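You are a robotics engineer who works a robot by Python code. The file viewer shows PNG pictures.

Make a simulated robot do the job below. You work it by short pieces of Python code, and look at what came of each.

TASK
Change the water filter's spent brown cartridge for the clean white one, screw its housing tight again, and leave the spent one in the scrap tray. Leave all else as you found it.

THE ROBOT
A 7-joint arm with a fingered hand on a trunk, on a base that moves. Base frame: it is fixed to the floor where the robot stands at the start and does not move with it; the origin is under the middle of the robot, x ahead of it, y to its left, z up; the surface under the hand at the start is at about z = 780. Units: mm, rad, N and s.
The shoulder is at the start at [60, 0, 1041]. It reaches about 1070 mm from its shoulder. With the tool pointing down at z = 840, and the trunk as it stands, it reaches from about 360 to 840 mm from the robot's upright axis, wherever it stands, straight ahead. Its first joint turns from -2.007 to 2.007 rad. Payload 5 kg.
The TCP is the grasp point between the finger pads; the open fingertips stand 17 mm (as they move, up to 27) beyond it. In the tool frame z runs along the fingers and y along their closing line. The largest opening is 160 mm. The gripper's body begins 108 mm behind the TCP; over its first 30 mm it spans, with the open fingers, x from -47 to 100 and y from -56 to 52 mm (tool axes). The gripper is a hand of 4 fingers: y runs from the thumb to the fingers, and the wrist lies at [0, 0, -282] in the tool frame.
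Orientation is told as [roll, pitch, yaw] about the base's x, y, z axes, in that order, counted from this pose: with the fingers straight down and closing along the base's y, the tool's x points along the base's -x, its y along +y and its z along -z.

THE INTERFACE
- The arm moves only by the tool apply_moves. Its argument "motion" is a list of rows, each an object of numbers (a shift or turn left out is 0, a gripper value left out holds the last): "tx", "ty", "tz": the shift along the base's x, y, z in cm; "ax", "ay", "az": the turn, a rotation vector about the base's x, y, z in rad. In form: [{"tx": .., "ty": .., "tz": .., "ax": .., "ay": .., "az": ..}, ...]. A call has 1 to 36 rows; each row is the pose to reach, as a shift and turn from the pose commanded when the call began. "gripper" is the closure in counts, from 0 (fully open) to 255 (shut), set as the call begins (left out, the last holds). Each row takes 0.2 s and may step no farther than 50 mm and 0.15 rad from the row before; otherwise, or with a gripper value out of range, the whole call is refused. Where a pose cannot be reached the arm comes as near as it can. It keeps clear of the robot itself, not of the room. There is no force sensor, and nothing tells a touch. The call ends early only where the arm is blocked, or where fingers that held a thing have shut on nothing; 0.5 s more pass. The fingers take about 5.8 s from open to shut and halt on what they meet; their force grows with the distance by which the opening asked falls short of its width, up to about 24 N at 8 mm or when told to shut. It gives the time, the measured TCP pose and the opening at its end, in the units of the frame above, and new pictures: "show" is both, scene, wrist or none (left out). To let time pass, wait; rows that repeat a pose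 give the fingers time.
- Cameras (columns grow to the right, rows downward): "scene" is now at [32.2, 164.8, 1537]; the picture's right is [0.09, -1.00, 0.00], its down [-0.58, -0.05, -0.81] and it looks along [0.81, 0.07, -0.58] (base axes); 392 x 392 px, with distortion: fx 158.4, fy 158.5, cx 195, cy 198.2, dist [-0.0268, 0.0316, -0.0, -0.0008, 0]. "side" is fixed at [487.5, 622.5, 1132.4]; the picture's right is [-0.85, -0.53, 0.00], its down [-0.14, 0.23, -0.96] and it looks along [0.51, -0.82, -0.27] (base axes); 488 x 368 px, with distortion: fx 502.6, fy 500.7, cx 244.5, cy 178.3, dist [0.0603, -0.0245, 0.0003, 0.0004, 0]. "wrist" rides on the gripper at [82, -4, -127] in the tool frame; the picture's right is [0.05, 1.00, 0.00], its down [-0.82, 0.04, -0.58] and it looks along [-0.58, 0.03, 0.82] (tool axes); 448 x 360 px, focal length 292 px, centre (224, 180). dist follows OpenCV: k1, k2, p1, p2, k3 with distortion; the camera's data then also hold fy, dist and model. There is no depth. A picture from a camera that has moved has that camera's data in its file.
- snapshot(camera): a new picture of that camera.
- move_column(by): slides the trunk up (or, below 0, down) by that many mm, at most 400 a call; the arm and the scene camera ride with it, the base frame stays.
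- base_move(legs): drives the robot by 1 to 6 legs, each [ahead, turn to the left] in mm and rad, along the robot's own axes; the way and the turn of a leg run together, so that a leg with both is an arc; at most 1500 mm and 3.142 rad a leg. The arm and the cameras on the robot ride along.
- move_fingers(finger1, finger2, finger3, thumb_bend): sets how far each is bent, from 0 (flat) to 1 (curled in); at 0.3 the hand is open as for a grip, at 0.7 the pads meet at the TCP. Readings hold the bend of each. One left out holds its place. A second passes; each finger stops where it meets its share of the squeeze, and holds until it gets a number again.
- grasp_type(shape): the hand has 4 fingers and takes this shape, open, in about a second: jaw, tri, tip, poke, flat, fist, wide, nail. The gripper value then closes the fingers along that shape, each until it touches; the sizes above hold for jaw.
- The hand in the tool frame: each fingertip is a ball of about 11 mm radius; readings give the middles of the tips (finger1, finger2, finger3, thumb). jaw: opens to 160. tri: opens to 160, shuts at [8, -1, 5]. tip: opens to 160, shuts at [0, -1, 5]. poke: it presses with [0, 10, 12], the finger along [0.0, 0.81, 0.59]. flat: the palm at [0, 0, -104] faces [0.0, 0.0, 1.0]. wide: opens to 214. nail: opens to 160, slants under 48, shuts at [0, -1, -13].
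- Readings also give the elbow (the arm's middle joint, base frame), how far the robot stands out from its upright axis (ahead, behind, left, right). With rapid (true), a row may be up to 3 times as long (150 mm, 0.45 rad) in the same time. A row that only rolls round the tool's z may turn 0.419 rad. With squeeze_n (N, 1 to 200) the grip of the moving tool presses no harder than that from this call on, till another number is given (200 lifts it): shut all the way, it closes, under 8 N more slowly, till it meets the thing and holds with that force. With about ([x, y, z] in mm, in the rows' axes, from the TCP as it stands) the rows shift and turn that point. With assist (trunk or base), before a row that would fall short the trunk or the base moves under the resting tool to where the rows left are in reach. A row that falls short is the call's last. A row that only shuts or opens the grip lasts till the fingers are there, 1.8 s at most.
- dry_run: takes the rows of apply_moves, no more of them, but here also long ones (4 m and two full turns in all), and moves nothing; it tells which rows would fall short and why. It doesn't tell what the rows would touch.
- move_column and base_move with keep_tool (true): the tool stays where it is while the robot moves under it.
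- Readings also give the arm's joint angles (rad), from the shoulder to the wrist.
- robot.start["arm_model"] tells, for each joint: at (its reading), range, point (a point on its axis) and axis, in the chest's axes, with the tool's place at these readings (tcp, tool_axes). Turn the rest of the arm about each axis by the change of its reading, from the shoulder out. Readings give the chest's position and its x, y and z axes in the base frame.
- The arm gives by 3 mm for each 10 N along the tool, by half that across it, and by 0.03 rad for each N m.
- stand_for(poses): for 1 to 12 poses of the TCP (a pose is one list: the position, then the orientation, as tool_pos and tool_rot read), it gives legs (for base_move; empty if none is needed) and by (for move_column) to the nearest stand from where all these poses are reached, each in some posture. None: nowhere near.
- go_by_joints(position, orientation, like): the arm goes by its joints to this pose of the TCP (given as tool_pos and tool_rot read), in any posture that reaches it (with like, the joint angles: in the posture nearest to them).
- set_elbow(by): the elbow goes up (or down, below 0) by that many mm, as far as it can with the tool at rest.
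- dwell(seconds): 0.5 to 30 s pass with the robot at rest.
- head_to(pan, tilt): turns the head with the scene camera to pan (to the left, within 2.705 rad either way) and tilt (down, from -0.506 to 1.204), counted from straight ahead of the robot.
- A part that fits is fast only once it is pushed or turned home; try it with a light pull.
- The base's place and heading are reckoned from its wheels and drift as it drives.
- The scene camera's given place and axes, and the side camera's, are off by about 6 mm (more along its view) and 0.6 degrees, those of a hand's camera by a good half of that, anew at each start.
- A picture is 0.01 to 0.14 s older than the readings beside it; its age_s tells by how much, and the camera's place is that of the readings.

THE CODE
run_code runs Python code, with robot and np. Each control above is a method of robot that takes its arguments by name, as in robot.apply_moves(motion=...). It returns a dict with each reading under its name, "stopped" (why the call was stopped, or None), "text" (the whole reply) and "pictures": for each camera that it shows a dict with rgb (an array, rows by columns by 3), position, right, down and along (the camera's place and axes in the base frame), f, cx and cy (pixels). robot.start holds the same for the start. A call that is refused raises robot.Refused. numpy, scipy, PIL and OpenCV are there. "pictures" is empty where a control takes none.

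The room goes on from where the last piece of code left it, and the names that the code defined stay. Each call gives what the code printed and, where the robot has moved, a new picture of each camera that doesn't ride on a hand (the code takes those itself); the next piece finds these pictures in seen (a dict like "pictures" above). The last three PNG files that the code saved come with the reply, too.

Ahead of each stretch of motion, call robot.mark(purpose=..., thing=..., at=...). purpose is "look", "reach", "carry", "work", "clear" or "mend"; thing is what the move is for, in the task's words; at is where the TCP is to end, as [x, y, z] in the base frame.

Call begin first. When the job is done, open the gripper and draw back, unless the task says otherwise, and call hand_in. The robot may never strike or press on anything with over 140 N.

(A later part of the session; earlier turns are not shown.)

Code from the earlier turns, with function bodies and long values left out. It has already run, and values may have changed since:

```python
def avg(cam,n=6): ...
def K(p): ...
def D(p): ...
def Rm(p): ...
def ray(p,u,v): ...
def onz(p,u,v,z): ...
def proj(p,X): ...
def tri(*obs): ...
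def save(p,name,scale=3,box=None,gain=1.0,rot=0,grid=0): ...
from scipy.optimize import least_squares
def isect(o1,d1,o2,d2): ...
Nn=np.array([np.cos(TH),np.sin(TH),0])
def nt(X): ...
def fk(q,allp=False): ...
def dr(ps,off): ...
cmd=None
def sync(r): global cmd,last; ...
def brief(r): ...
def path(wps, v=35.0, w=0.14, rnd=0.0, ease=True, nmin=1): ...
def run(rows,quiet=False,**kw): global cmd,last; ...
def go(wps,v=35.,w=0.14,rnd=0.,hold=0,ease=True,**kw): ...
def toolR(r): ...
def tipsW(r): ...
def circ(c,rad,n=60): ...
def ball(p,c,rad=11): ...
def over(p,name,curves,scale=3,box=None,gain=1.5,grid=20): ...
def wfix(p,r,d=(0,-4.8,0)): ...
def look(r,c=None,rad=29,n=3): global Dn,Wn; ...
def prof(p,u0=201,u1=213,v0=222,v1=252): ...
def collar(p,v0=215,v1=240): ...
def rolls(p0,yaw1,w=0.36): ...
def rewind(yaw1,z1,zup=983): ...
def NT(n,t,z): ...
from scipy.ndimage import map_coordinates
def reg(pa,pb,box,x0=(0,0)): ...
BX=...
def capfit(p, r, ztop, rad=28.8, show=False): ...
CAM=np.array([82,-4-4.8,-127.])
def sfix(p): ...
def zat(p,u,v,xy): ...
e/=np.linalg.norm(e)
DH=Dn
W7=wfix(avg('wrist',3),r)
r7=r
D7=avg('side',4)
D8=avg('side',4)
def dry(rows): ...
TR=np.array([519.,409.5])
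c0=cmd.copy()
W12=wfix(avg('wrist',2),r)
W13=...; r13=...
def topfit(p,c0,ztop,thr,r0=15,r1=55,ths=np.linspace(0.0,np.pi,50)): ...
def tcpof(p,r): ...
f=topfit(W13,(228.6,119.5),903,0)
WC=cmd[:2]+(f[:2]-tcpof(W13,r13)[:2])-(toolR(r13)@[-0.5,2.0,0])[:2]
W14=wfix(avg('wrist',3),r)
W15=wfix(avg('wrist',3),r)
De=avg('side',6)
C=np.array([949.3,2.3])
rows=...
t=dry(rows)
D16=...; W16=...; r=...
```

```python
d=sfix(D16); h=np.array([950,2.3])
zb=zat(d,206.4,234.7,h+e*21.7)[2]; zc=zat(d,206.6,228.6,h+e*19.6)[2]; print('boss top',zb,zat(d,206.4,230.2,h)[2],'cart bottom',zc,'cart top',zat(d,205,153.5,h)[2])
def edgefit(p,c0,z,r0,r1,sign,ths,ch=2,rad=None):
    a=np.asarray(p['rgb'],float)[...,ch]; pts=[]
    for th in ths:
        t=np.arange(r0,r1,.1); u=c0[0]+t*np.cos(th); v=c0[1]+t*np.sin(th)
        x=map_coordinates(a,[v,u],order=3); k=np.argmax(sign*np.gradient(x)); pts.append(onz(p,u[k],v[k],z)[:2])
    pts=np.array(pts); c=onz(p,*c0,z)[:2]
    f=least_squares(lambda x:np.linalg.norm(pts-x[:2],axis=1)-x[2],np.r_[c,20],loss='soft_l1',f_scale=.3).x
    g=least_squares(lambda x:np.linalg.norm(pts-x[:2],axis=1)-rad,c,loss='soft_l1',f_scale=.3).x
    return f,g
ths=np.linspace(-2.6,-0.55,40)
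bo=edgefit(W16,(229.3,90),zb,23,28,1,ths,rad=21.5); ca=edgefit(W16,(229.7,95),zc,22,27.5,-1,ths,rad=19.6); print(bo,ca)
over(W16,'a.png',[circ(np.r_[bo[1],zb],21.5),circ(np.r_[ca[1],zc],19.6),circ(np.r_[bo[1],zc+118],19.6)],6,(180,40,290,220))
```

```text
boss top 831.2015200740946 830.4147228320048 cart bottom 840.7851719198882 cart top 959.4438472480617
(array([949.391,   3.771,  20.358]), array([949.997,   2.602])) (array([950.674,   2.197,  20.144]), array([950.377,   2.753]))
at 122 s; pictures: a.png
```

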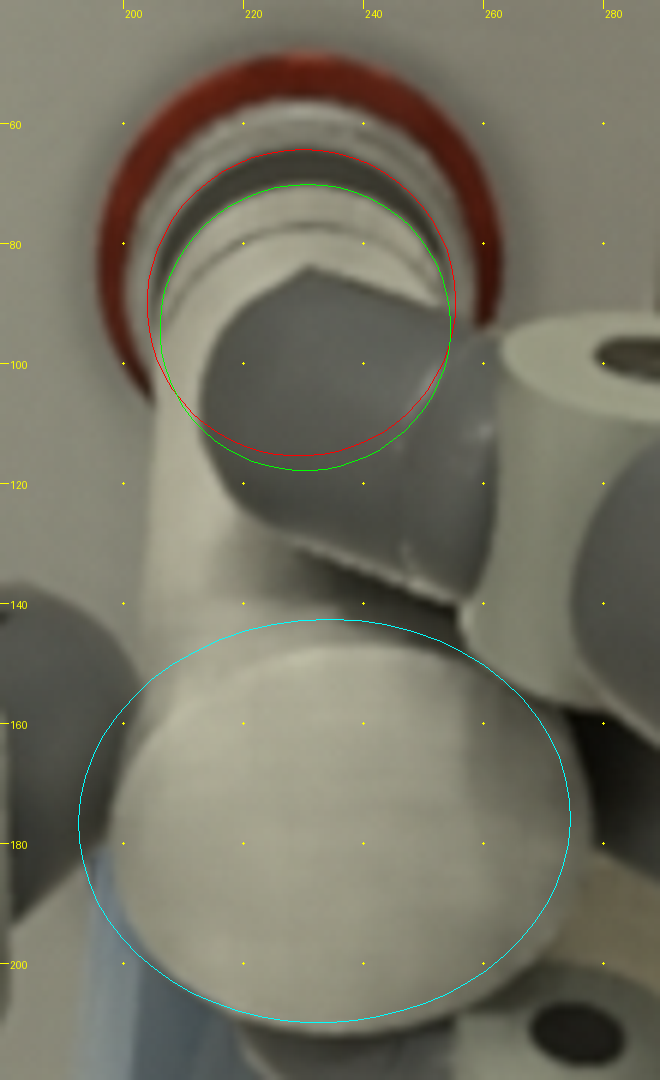

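```python
C=cmd[:2]+[-0.4,-0.2]
r=run([np.r_[C,z,-1.17] for z in (944,940.5,937,934,931,928,925,922.5,920.5,919,917.8,917.2)])
W17=wfix(avg('wrist',4),r); r17=r; D17=avg('side',6)
for n,b in BX.items(): print(n,reg(D16,D17,b))
over(W17,'a.png',[circ([950,2.3,815],30)],5,(160,30,310,230)); over(sfix(D17),'b.png',[],8,(160,135,260,260),grid=10); over(sfix(D8),'c.png',[],8,(160,135,260,260),grid=10)
```

```text
t 124.2 stop None pos [950.6, 2.0, 924.1] rot [0.005, -0.004, -1.167] gap 17.3 | cmd [948.9    2.1  917.2   -1.17]
  q [-0.061, 1.26, -0.14, 0.897, -0.159, 1.159, -0.787] chest [159.7, 1.3, 1306.8] [-0.0008, 0.0001, 1.0]
  tips [[30.3, -1.0, 4.1], [-0.3, 29.0, 5.8], [-29.0, 3.6, 5.4], [0.1, -26.2, 3.8]] [0.74, 0.61, 0.72, 0.63]
baseL [-0.007  0.006]
baseR [0.005 0.011]
collar [-0.416  1.19 ]
h2 [ 0.097 -0.088]
cart [-1.875  0.472]
at 124 s; pictures: scene, side, a.png, b.png, c.png
```

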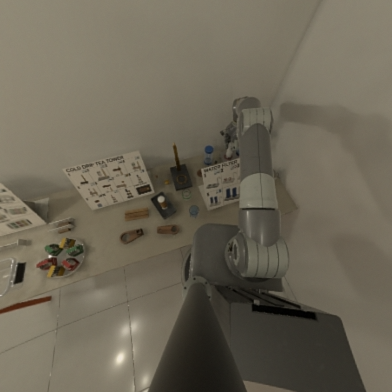

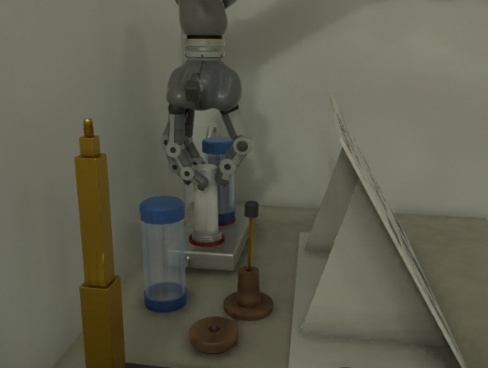

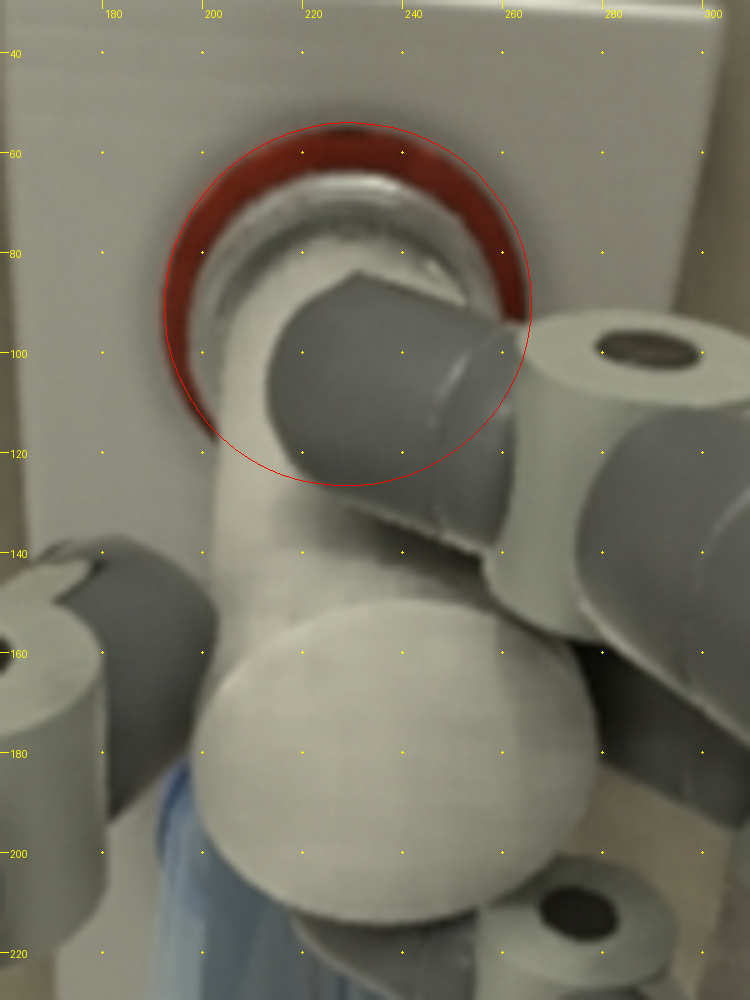

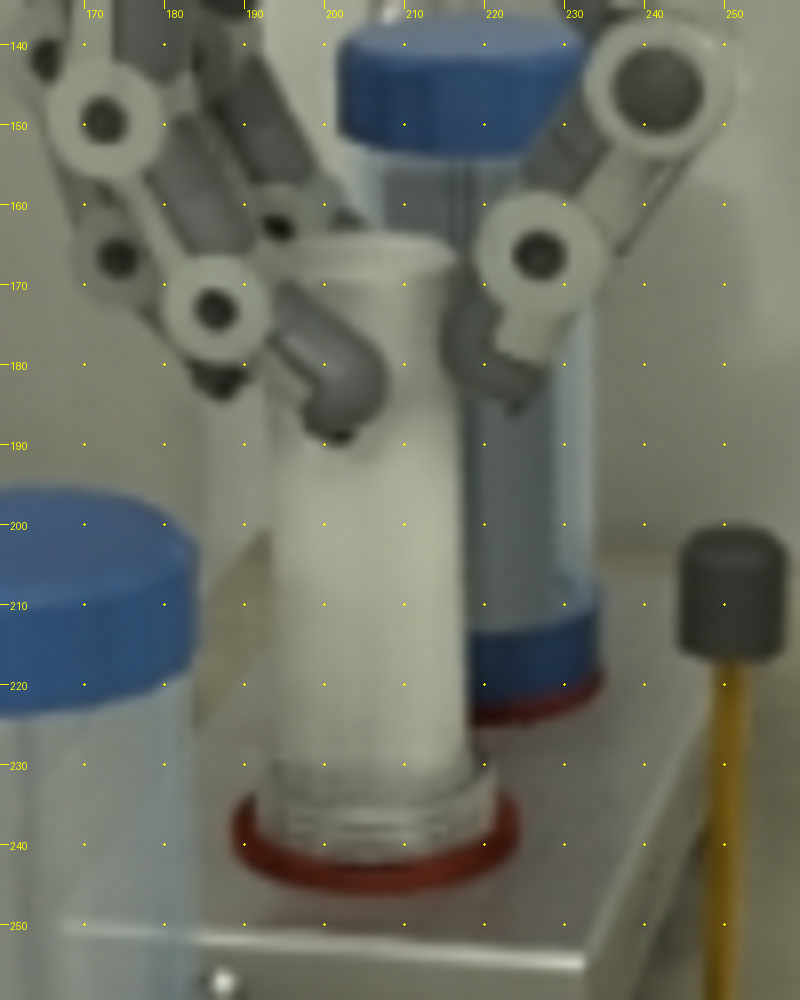

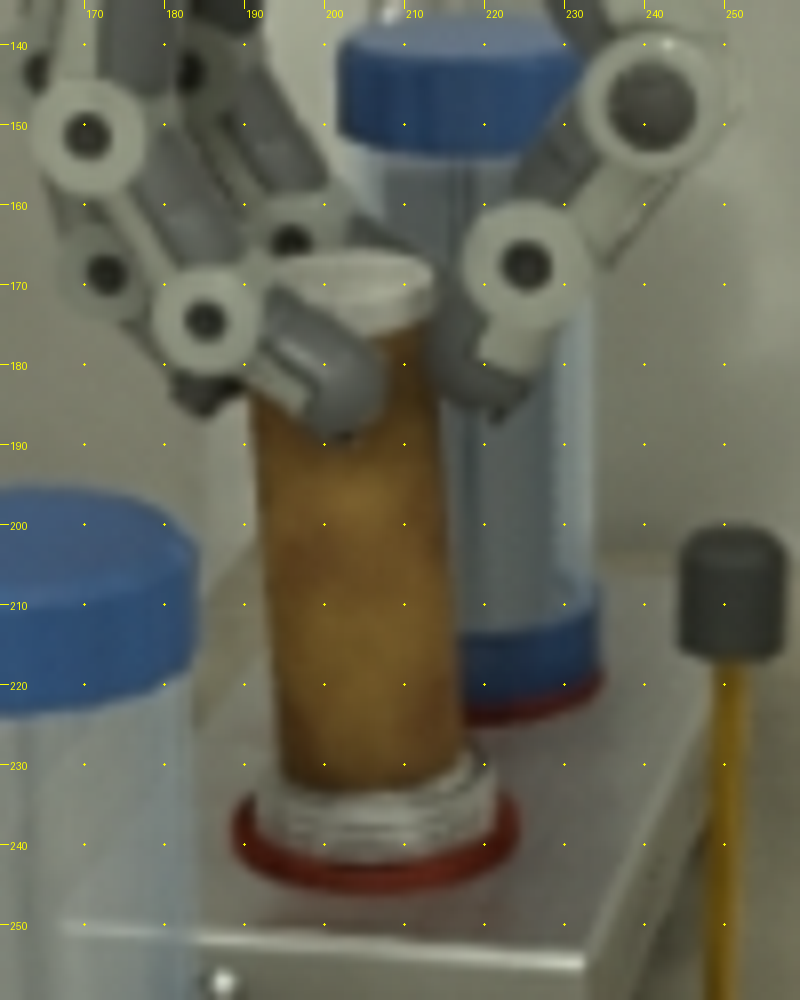

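```python
robot.mark(purpose='work',thing='clean white cartridge',at=[948,2,918])
C2=C-2.2*Nn[:2]
r=run([np.r_[(C+C2)/2,917.2,-1.17],np.r_[C2,917,-1.17]]+[np.r_[C2,z,-1.17] for z in (916,914.7,913.3,912,912)],squeeze_n=16)
W18=wfix(avg('wrist',4),r); r18=r; D18=avg('side',6)
for n,b in BX.items(): print(n,reg(D16,D18,b))
over(W18,'a.png',[circ([950,2.3,815],30)],5,(160,30,310,230)); over(sfix(D18),'b.png',[],8,(160,135,260,260),grid=10)
```

```text
t 125.8 stop None pos [948.6, 0.3, 919.7] rot [0.007, -0.002, -1.167] gap 16.7 | cmd [946.874   1.243 912.     -1.17 ]
  q [-0.058, 1.26, -0.136, 0.911, -0.152, 1.141, -0.784] chest [159.7, 1.3, 1306.8] [-0.0008, 0.0001, 1.0]
  tips [[30.0, -3.5, 3.5], [-0.8, 29.6, 6.1], [-30.2, 2.8, 4.9], [-0.1, -25.0, 3.5]] [0.75, 0.61, 0.73, 0.63]
baseL [0.002 0.007]
baseR [-0.001  0.015]
collar [-0.302  1.   ]
h2 [ 0.086 -0.069]
cart [-1.435  0.985]
at 126 s; pictures: scene, side, a.png, b.png
```

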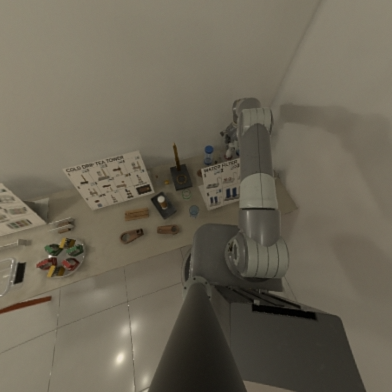

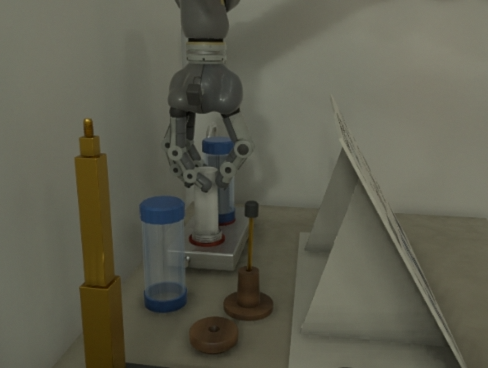

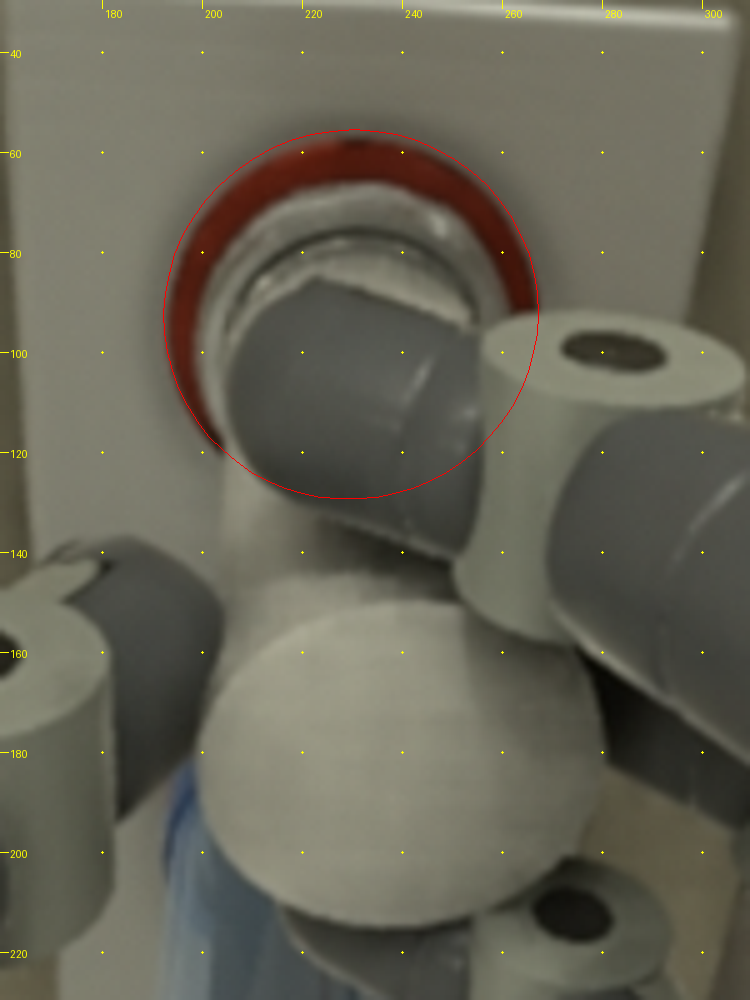

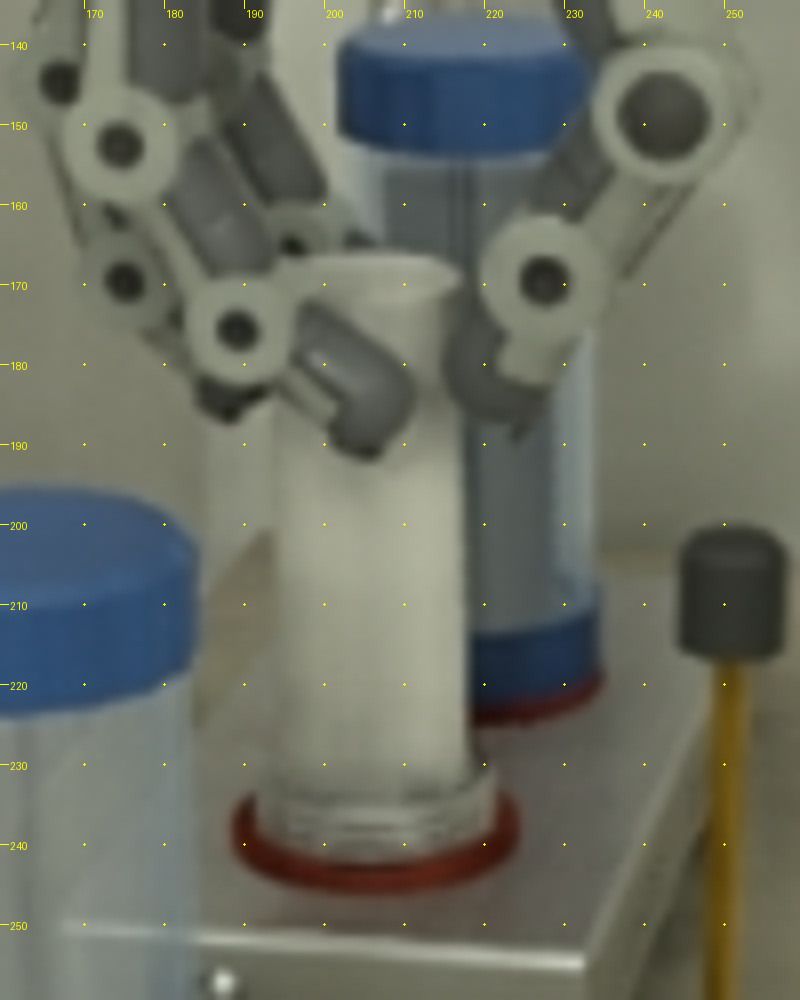

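```python
def topedge(p,u0=203,u1=210,v0=160,v1=170):
    a=np.asarray(p['rgb'],float)[v0:v1,u0:u1,0].mean(1); g=np.diff(a); i=np.argmax(g); k=np.arange(max(i-1,0),min(i+2,len(g))); w=np.clip(g[k],0,None)
    return v0+.5+(k*w).sum()/w.sum()
r=run([np.r_[C2,z,-1.17] for z in (910.8,909.6,908.5,908.5)])
D19=avg('side',6)
print([round(topedge(p),2) for p in (D7,DH,D17,D18,D19)])
```

```text
t 126.6 stop None pos [950.3, 1.1, 918.0] rot [0.007, -0.002, -1.167] gap 16.1 | cmd [946.874   1.243 908.5    -1.17 ]
  q [-0.058, 1.265, -0.136, 0.904, -0.154, 1.143, -0.784] chest [159.2, 1.4, 1306.8] [-0.0012, 0.0002, 1.0]
  tips [[30.0, -3.5, 3.5], [-0.8, 29.6, 6.1], [-30.4, 1.8, 5.3], [-0.1, -25.0, 3.5]] [0.75, 0.61, 0.73, 0.63]
[np.float64(166.22), np.float64(166.23), np.float64(163.63), np.float64(166.04), np.float64(166.15)]
at 127 s; pictures: scene, side
```

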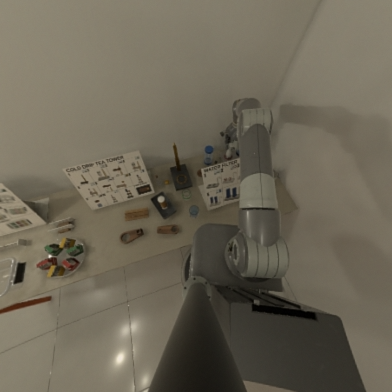

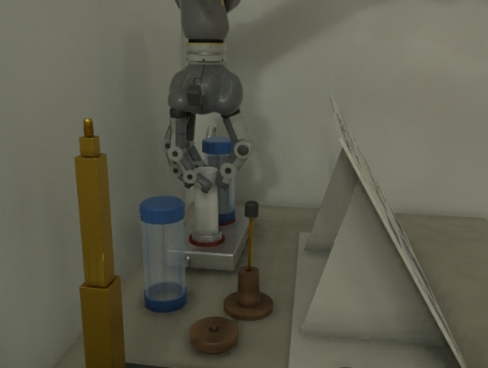

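```python
r=run([np.r_[C2,z,-1.17] for z in (912,915.5,918,919.7)])
D20=avg('side',6); print(topedge(D20))
```

```text
t 127.8 stop None pos [949.2, 1.8, 918.8] rot [-0.001, 0.0, -1.166] gap 15.1 | cmd [946.874   1.243 919.7    -1.17 ]
  q [-0.059, 1.258, -0.136, 0.911, -0.155, 1.148, -0.785] chest [160.6, 0.8, 1304.2] [0.0003, 0.0001, 1.0]
  tips [[30.0, -3.5, 3.5], [-0.8, 29.6, 6.1], [-30.4, 1.8, 5.3], [0.0, -25.2, 3.8]] [0.75, 0.61, 0.73, 0.63]
166.10579972813775
at 128 s; pictures: scene, side
```

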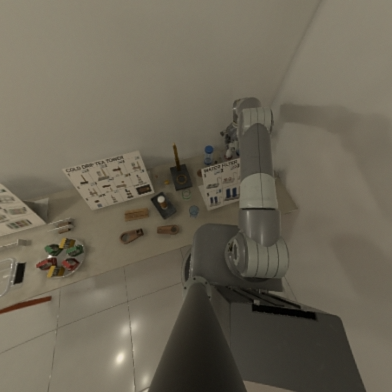

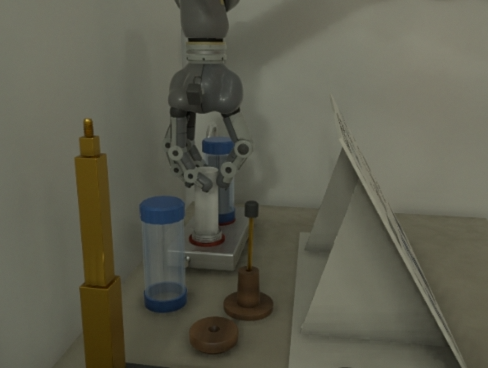

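```python
robot.mark(purpose='clear',thing='clean white cartridge',at=[947,1,965])
c0=np.r_[C2,918.3,-1.17]
r=run([c0]*7+[c0+[0,0,dz,0] for dz in (3,10,22,36,47,52)],gripper=135,squeeze_n=200)
W21=wfix(avg('wrist',3),r); r21=r; D21=avg('side',5)
robot.mark(purpose='reach',thing='filter housing',at=[910,148,919])
PK=np.array([909.8,148.8])
r=go([(C[0]-8,C[1]+20,988,-1.0),(PK[0]+3,PK[1]-10,975,0.3),(PK[0],PK[1],950,0.4)],v=25,rnd=1)
W22=wfix(avg('wrist',3),r); r22=r; D22=avg('side',5); print(topedge(D22)); o=capfit(W22,r,926)
over(W21,'a.png',[circ([950,2.3,932],19.8),circ([950,2.3,815],30)],3,(70,0,400,280))
over(W22,'b.png',[circ(np.r_[r['tool_pos'][:2],926],29)],3,(70,0,400,280)); over(sfix(D22),'c.png',[],4,(90,110,290,330))
```

```text
t 130.7 stop None pos [948.0, -0.3, 971.4] rot [0.001, -0.002, -1.166] gap 75.3 | cmd [946.874   1.243 970.3    -1.17 ]
  q [-0.075, 1.171, -0.173, 0.948, -0.152, 1.215, -0.824] chest [160.1, 0.6, 1304.0] [0.0, -0.0001, 1.0]
  tips [[29.7, 47.4, 7.1], [-0.6, 48.6, 6.9], [-29.6, 47.7, 6.6], [0.0, -49.5, 4.4]] [0.51, 0.51, 0.51, 0.52]
t 134.1 stop None pos [910.5, 148.3, 950.6] rot [-0.005, -0.001, 0.405] gap 75.3 | cmd [909.8 148.8 950.    0.4]
  q [-0.131, 1.133, 0.15, 1.084, -0.471, 1.094, -1.967] chest [160.3, 0.8, 1304.0] [0.0002, 0.0001, 1.0]
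  tips [[29.7, 47.4, 7.1], [-0.6, 48.6, 6.9], [-29.6, 47.7, 6.6], [0.0, -49.5, 4.4]] [0.51, 0.51, 0.51, 0.52]
166.13757916959887
cap [910.062 148.433] free fit [910.753 148.794  28.17 ] offset from TCP [-0.095  0.281] tool [-0.023  0.296] tcp [910.157 148.152 950.764]
at 134 s; pictures: scene, side, a.png, b.png, c.png
```

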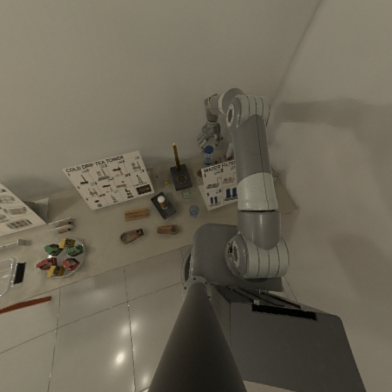

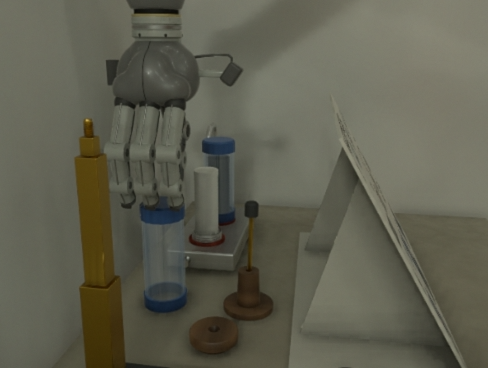

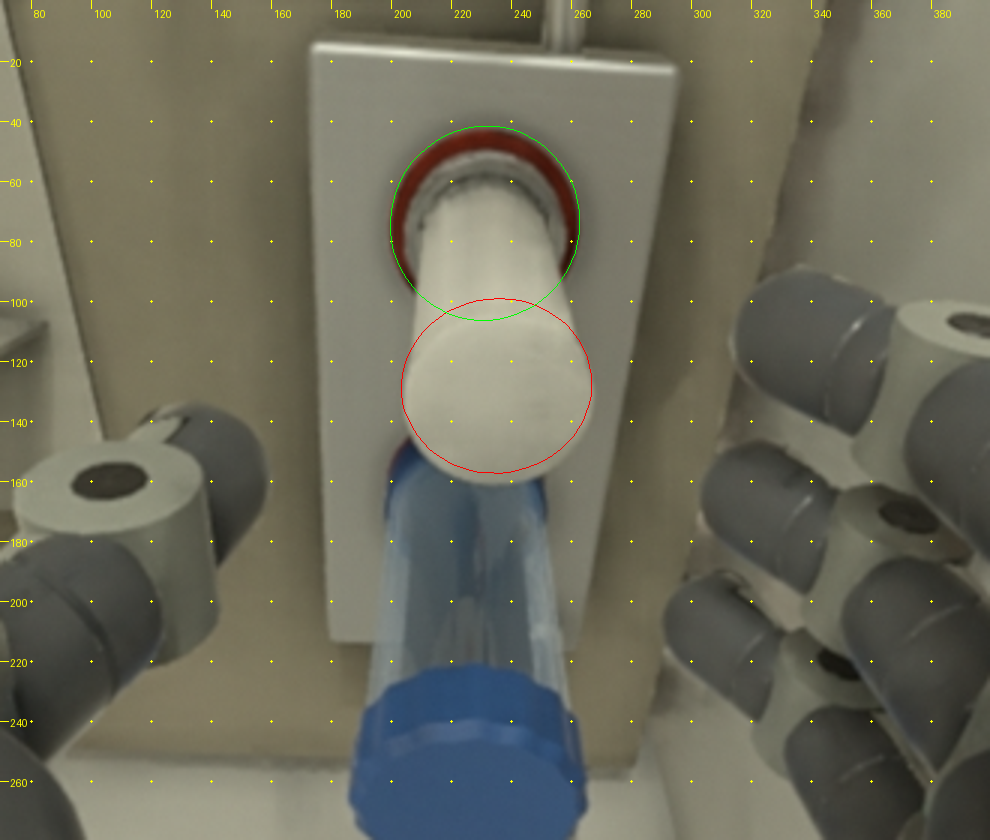

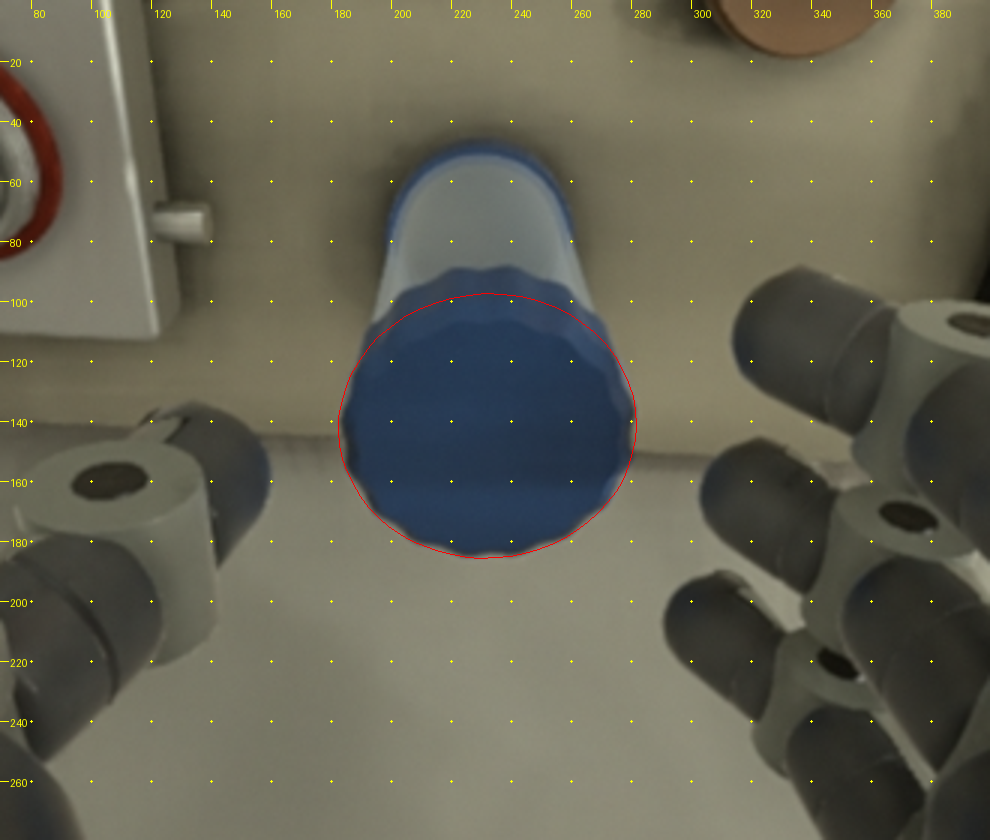

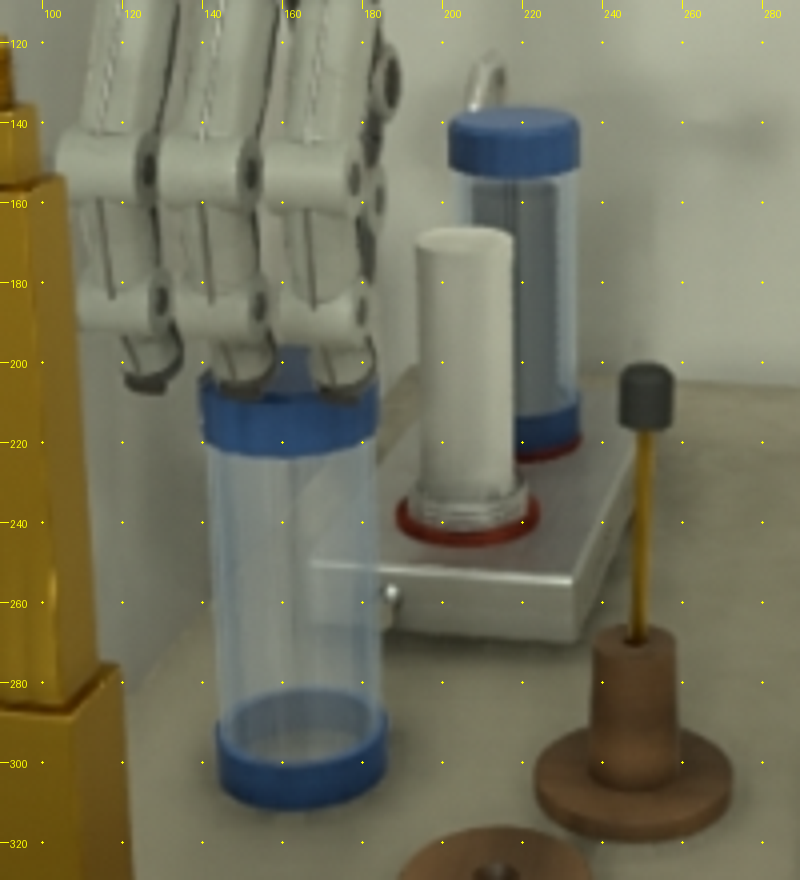

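```python
PK=cmd[:2]+[0.2,-0.6]
r=go([(PK[0],PK[1],918.5,0.4)],v=14)
r=run([cmd.copy()],gripper=255,squeeze_n=16)
W23=wfix(avg('wrist',3),r); r23=r; D23=avg('side',5); o=capfit(W23,r,926); print(reg(D22,D23,(140,280,190,315)))
over(W23,'a.png',[circ(np.r_[r['tool_pos'][:2],926],29),circ(np.r_[r['tool_pos'][:2],786],29)],3,(70,0,400,280)); over(sfix(D23),'b.png',[],4,(90,110,290,330))
```

```text
t 135.6 stop None pos [911.2, 147.1, 918.1] rot [-0.005, -0.001, 0.405] gap 75.3 | cmd [910.  148.2 918.5   0.4]
  q [-0.131, 1.192, 0.15, 1.056, -0.468, 1.059, -1.955] chest [160.2, 0.8, 1304.0] [0.0001, 0.0, 1.0]
  tips [[29.7, 47.4, 7.1], [-0.6, 48.6, 6.9], [-29.6, 47.7, 6.6], [0.0, -49.5, 4.4]] [0.51, 0.51, 0.51, 0.52]
t 138.3 stop None pos [911.4, 147.5, 917.7] rot [-0.005, -0.001, 0.405] gap 43.8 | cmd [910.  148.2 918.5   0.4]
  q [-0.131, 1.192, 0.15, 1.054, -0.468, 1.059, -1.953] chest [160.3, 0.9, 1304.0] [0.0002, 0.0001, 1.0]
  tips [[29.6, 19.4, 6.6], [0.0, 37.3, 6.4], [-29.7, 25.9, 6.4], [-0.4, -38.4, 4.3]] [0.66, 0.57, 0.63, 0.57]
cap [912.407 147.349] free fit [913.053 147.487  28.243] offset from TCP [0.85  0.596] tool [-1.016  0.213] tcp [911.557 146.752 919.664]
[ 0.489 -1.225]
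at 138 s; pictures: scene, side, a.png, b.png
```

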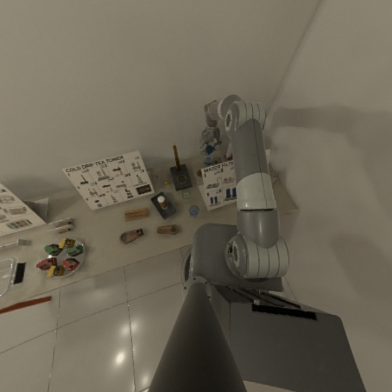

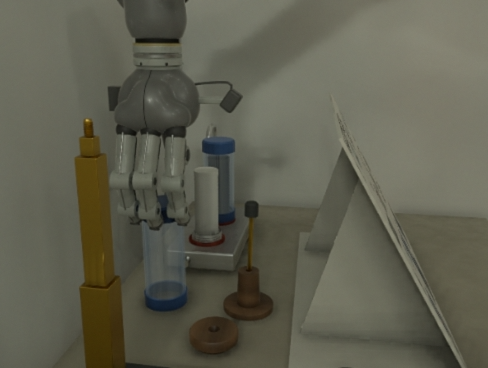

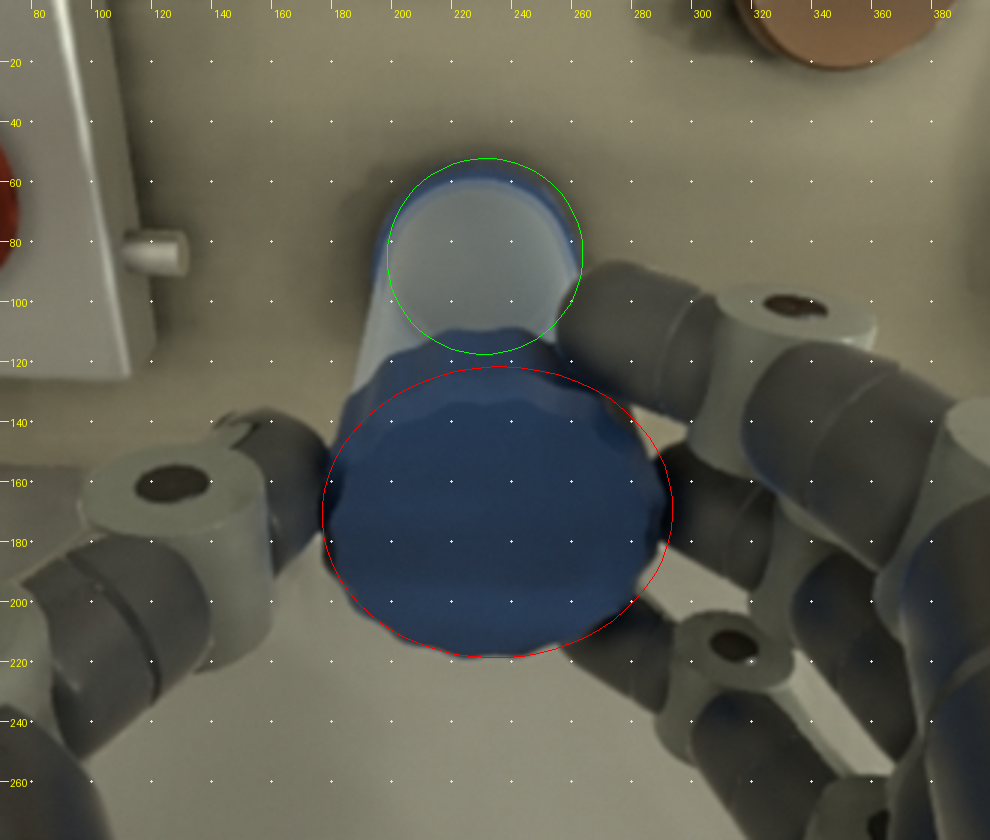

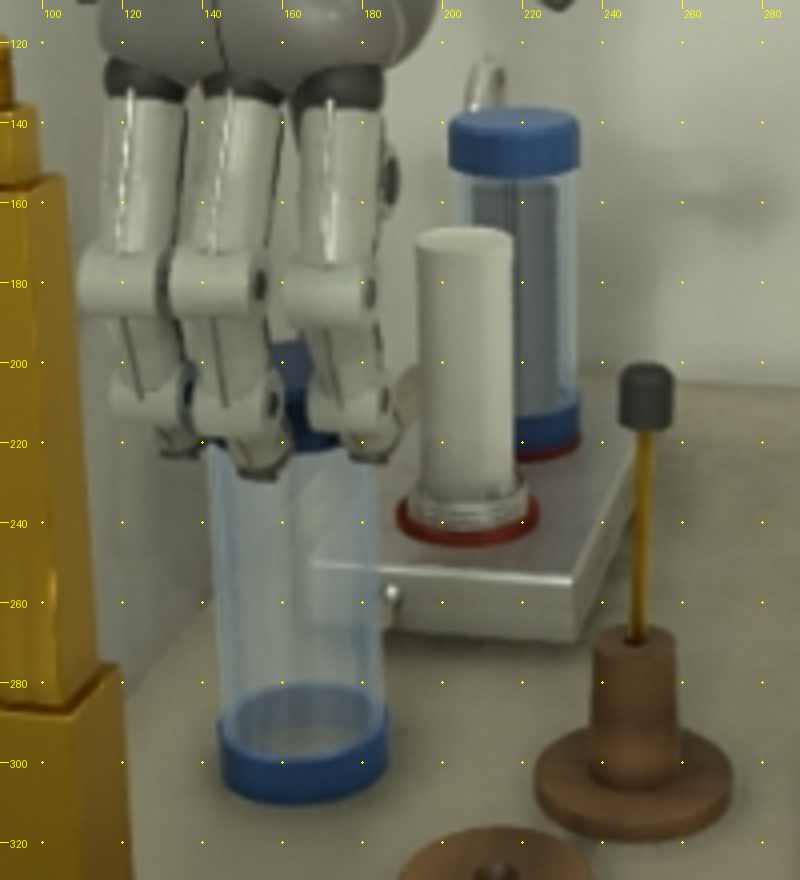

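```python
H=np.array([949.0,2.8])
robot.mark(purpose='carry',thing='filter housing',at=[949,3,961])
rows=path([(PK[0],PK[1],1088,0.4),(H[0],H[1],1088,1.0),(H[0],H[1],1076,1.0)],v=30,rnd=1.2)
print(dry(rows))
r=run(rows)
W24=wfix(avg('wrist',4),r); r24=r; D24=avg('side',5)
over(W24,'a.png',[circ([950,2.3,815],30),circ([950,2.3,943.5],29),circ([950,2.3,932],19.8)],5,(160,10,310,230)); over(sfix(D24),'b.png',[circ([950,2.3,815],30),circ([950,2.3,943.5],29),circ([950,2.3,1068],29)],5,(150,50,260,260),grid=10)
```

```text
every row is in reach
t 141.3 stop None pos [951.2, 3.8, 1076.3] rot [0.003, -0.002, 1.008] gap 43.1 | cmd [ 949.     2.8 1076.     1. ]
  q [0.115, 1.042, 0.251, 0.93, -0.634, 1.414, -2.876] chest [160.4, 1.1, 1304.0] [0.0003, 0.0003, 1.0]
  tips [[29.6, 19.4, 6.6], [0.0, 37.3, 6.4], [-30.2, 24.9, 6.0], [-0.4, -38.4, 4.3]] [0.66, 0.57, 0.63, 0.57]
at 141 s; pictures: scene, side, a.png, b.png
```

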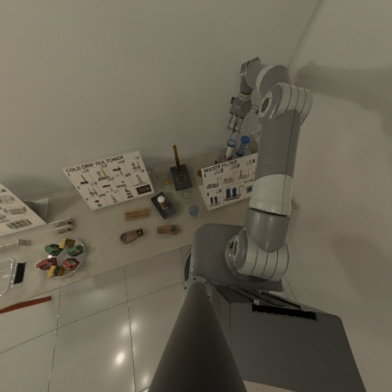

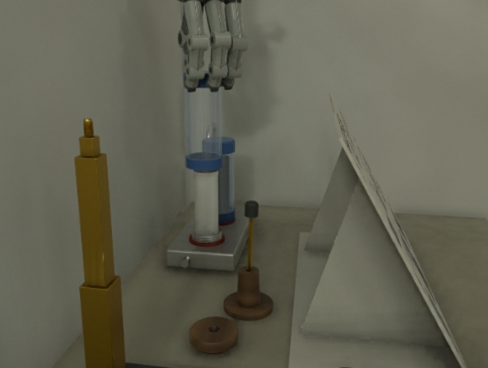

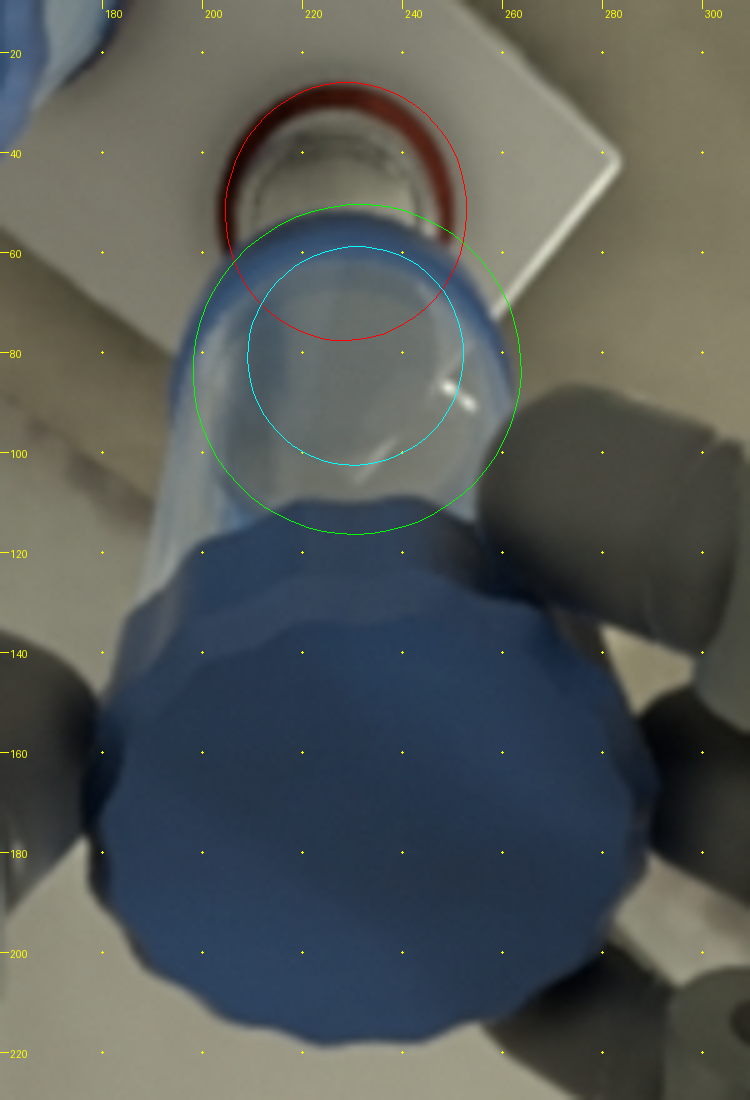

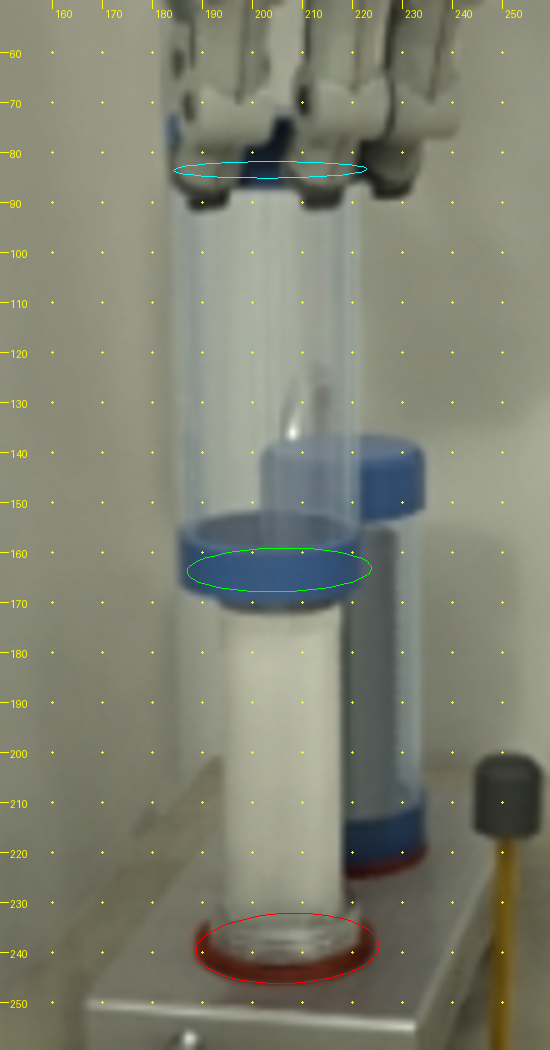

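```python
H=H-2.2*np.array([.85,.53])
rows=[np.r_[H,1074,1.0],np.r_[H,1070,1.0],np.r_[H,1064,1.0]]+[np.r_[H,z,1.0] for z in (1056,1046,1034,1021,1008,996,986,978,973,971)]
r=run(rows)
W25=wfix(avg('wrist',4),r); r25=r; D25=avg('side',6)
over(W25,'a.png',[circ([950,2.3,815],30),circ([950,2.3,837],29)],8,(180,30,280,130),grid=10); over(sfix(D25),'b.png',[],14,(175,200,240,255),grid=10);over(sfix(D25),'c.png',[],6,(165,120,250,255),grid=10)
```

```text
t 144.2 stop None pos [947.8, 0.6, 972.3] rot [0.001, -0.001, 1.005] gap 43.1 | cmd [947.13    1.634 971.      1.   ]
  q [0.12, 1.178, 0.255, 0.949, -0.609, 1.225, -2.793] chest [160.3, 0.7, 1304.0] [0.0002, 0.0, 1.0]
  tips [[29.6, 19.4, 6.6], [0.0, 37.3, 6.4], [-30.2, 24.9, 6.0], [-0.4, -38.4, 4.3]] [0.66, 0.57, 0.63, 0.57]
at 144 s; pictures: scene, side, a.png, b.png, c.png
```

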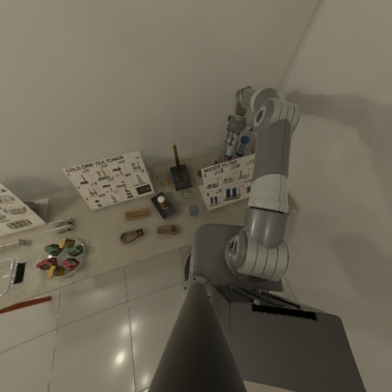

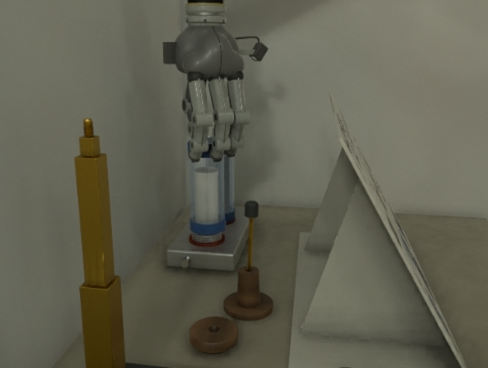

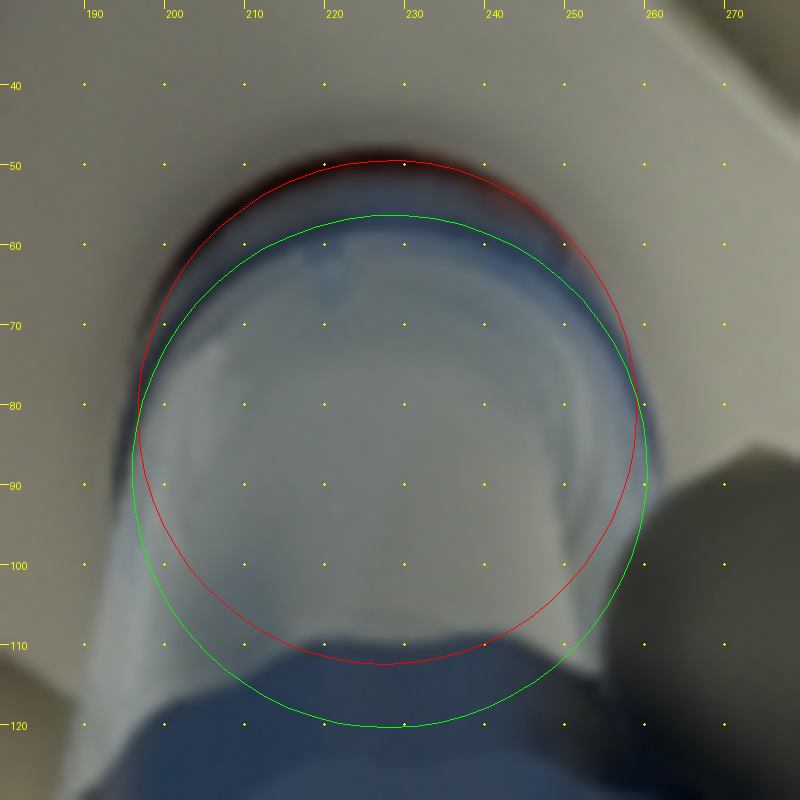

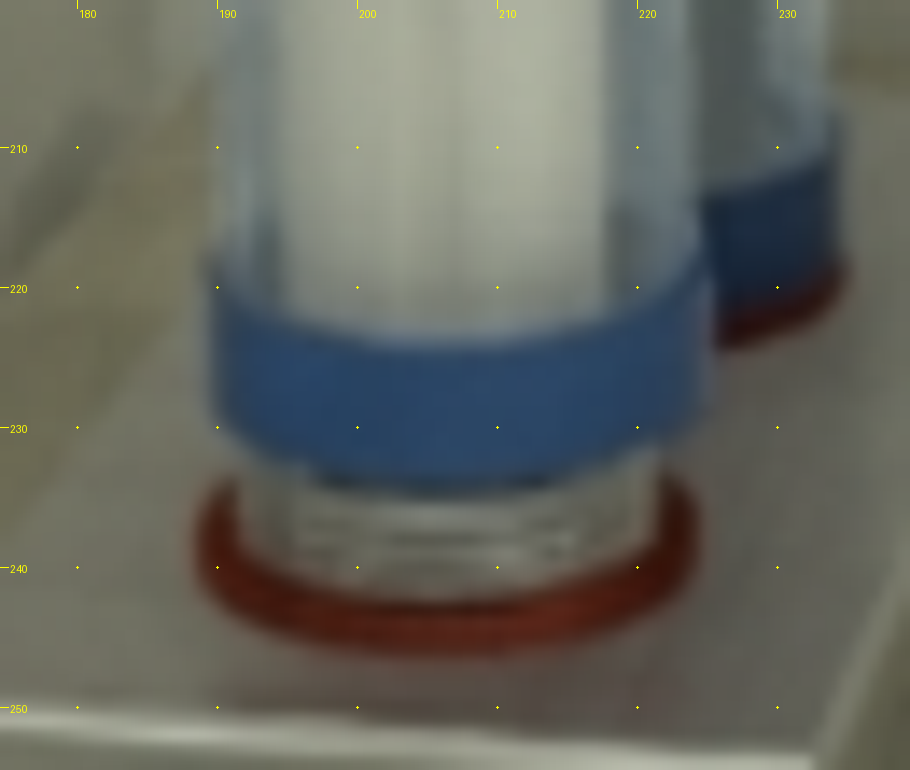

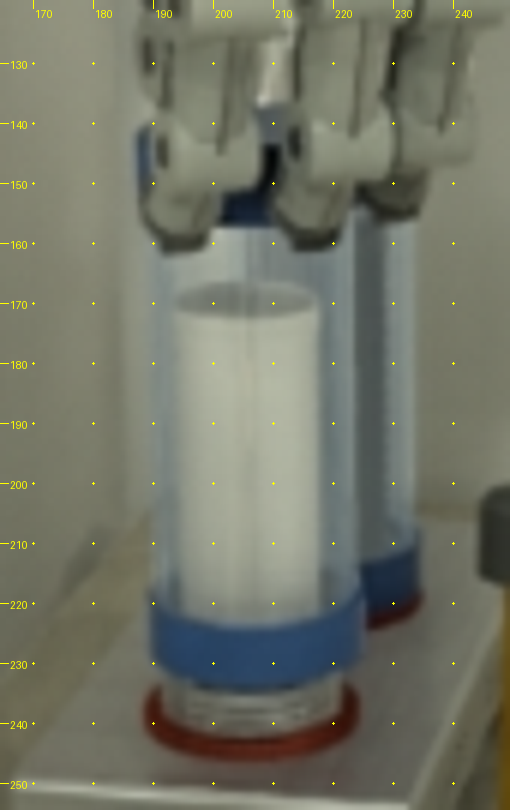

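```python
print((233.2-collar(D25))*1.76)
H=H+[1.2,1.1]
r=run([np.r_[H,z,1.0] for z in (970.5,969.5,968,966.5,965,963.5,962.3)])
W26=wfix(avg('wrist',4),r); r26=r; D26=avg('side',6); print((233.2-collar(D26))*1.76)
over(W26,'a.png',[circ([950,2.3,815],30)],4,(160,30,310,230),grid=10); over(sfix(D26),'b.png',[],14,(175,200,240,255),grid=10);over(sfix(D26),'c.png',[],6,(165,120,250,255),grid=10)
```

```text
16.52489399744572
t 145.7 stop None pos [950.1, 0.4, 964.1] rot [0.001, -0.001, 1.005] gap 43.1 | cmd [948.33    2.734 962.3     1.   ]
  q [0.119, 1.196, 0.255, 0.934, -0.609, 1.223, -2.793] chest [160.0, 0.8, 1306.1] [-0.0002, -0.0001, 1.0]
  tips [[29.6, 19.4, 6.6], [0.0, 37.3, 6.4], [-30.2, 24.9, 6.0], [0.2, -38.8, 3.2]] [0.66, 0.57, 0.63, 0.57]
9.541218003520235
at 146 s; pictures: scene, side, a.png, b.png, c.png
```

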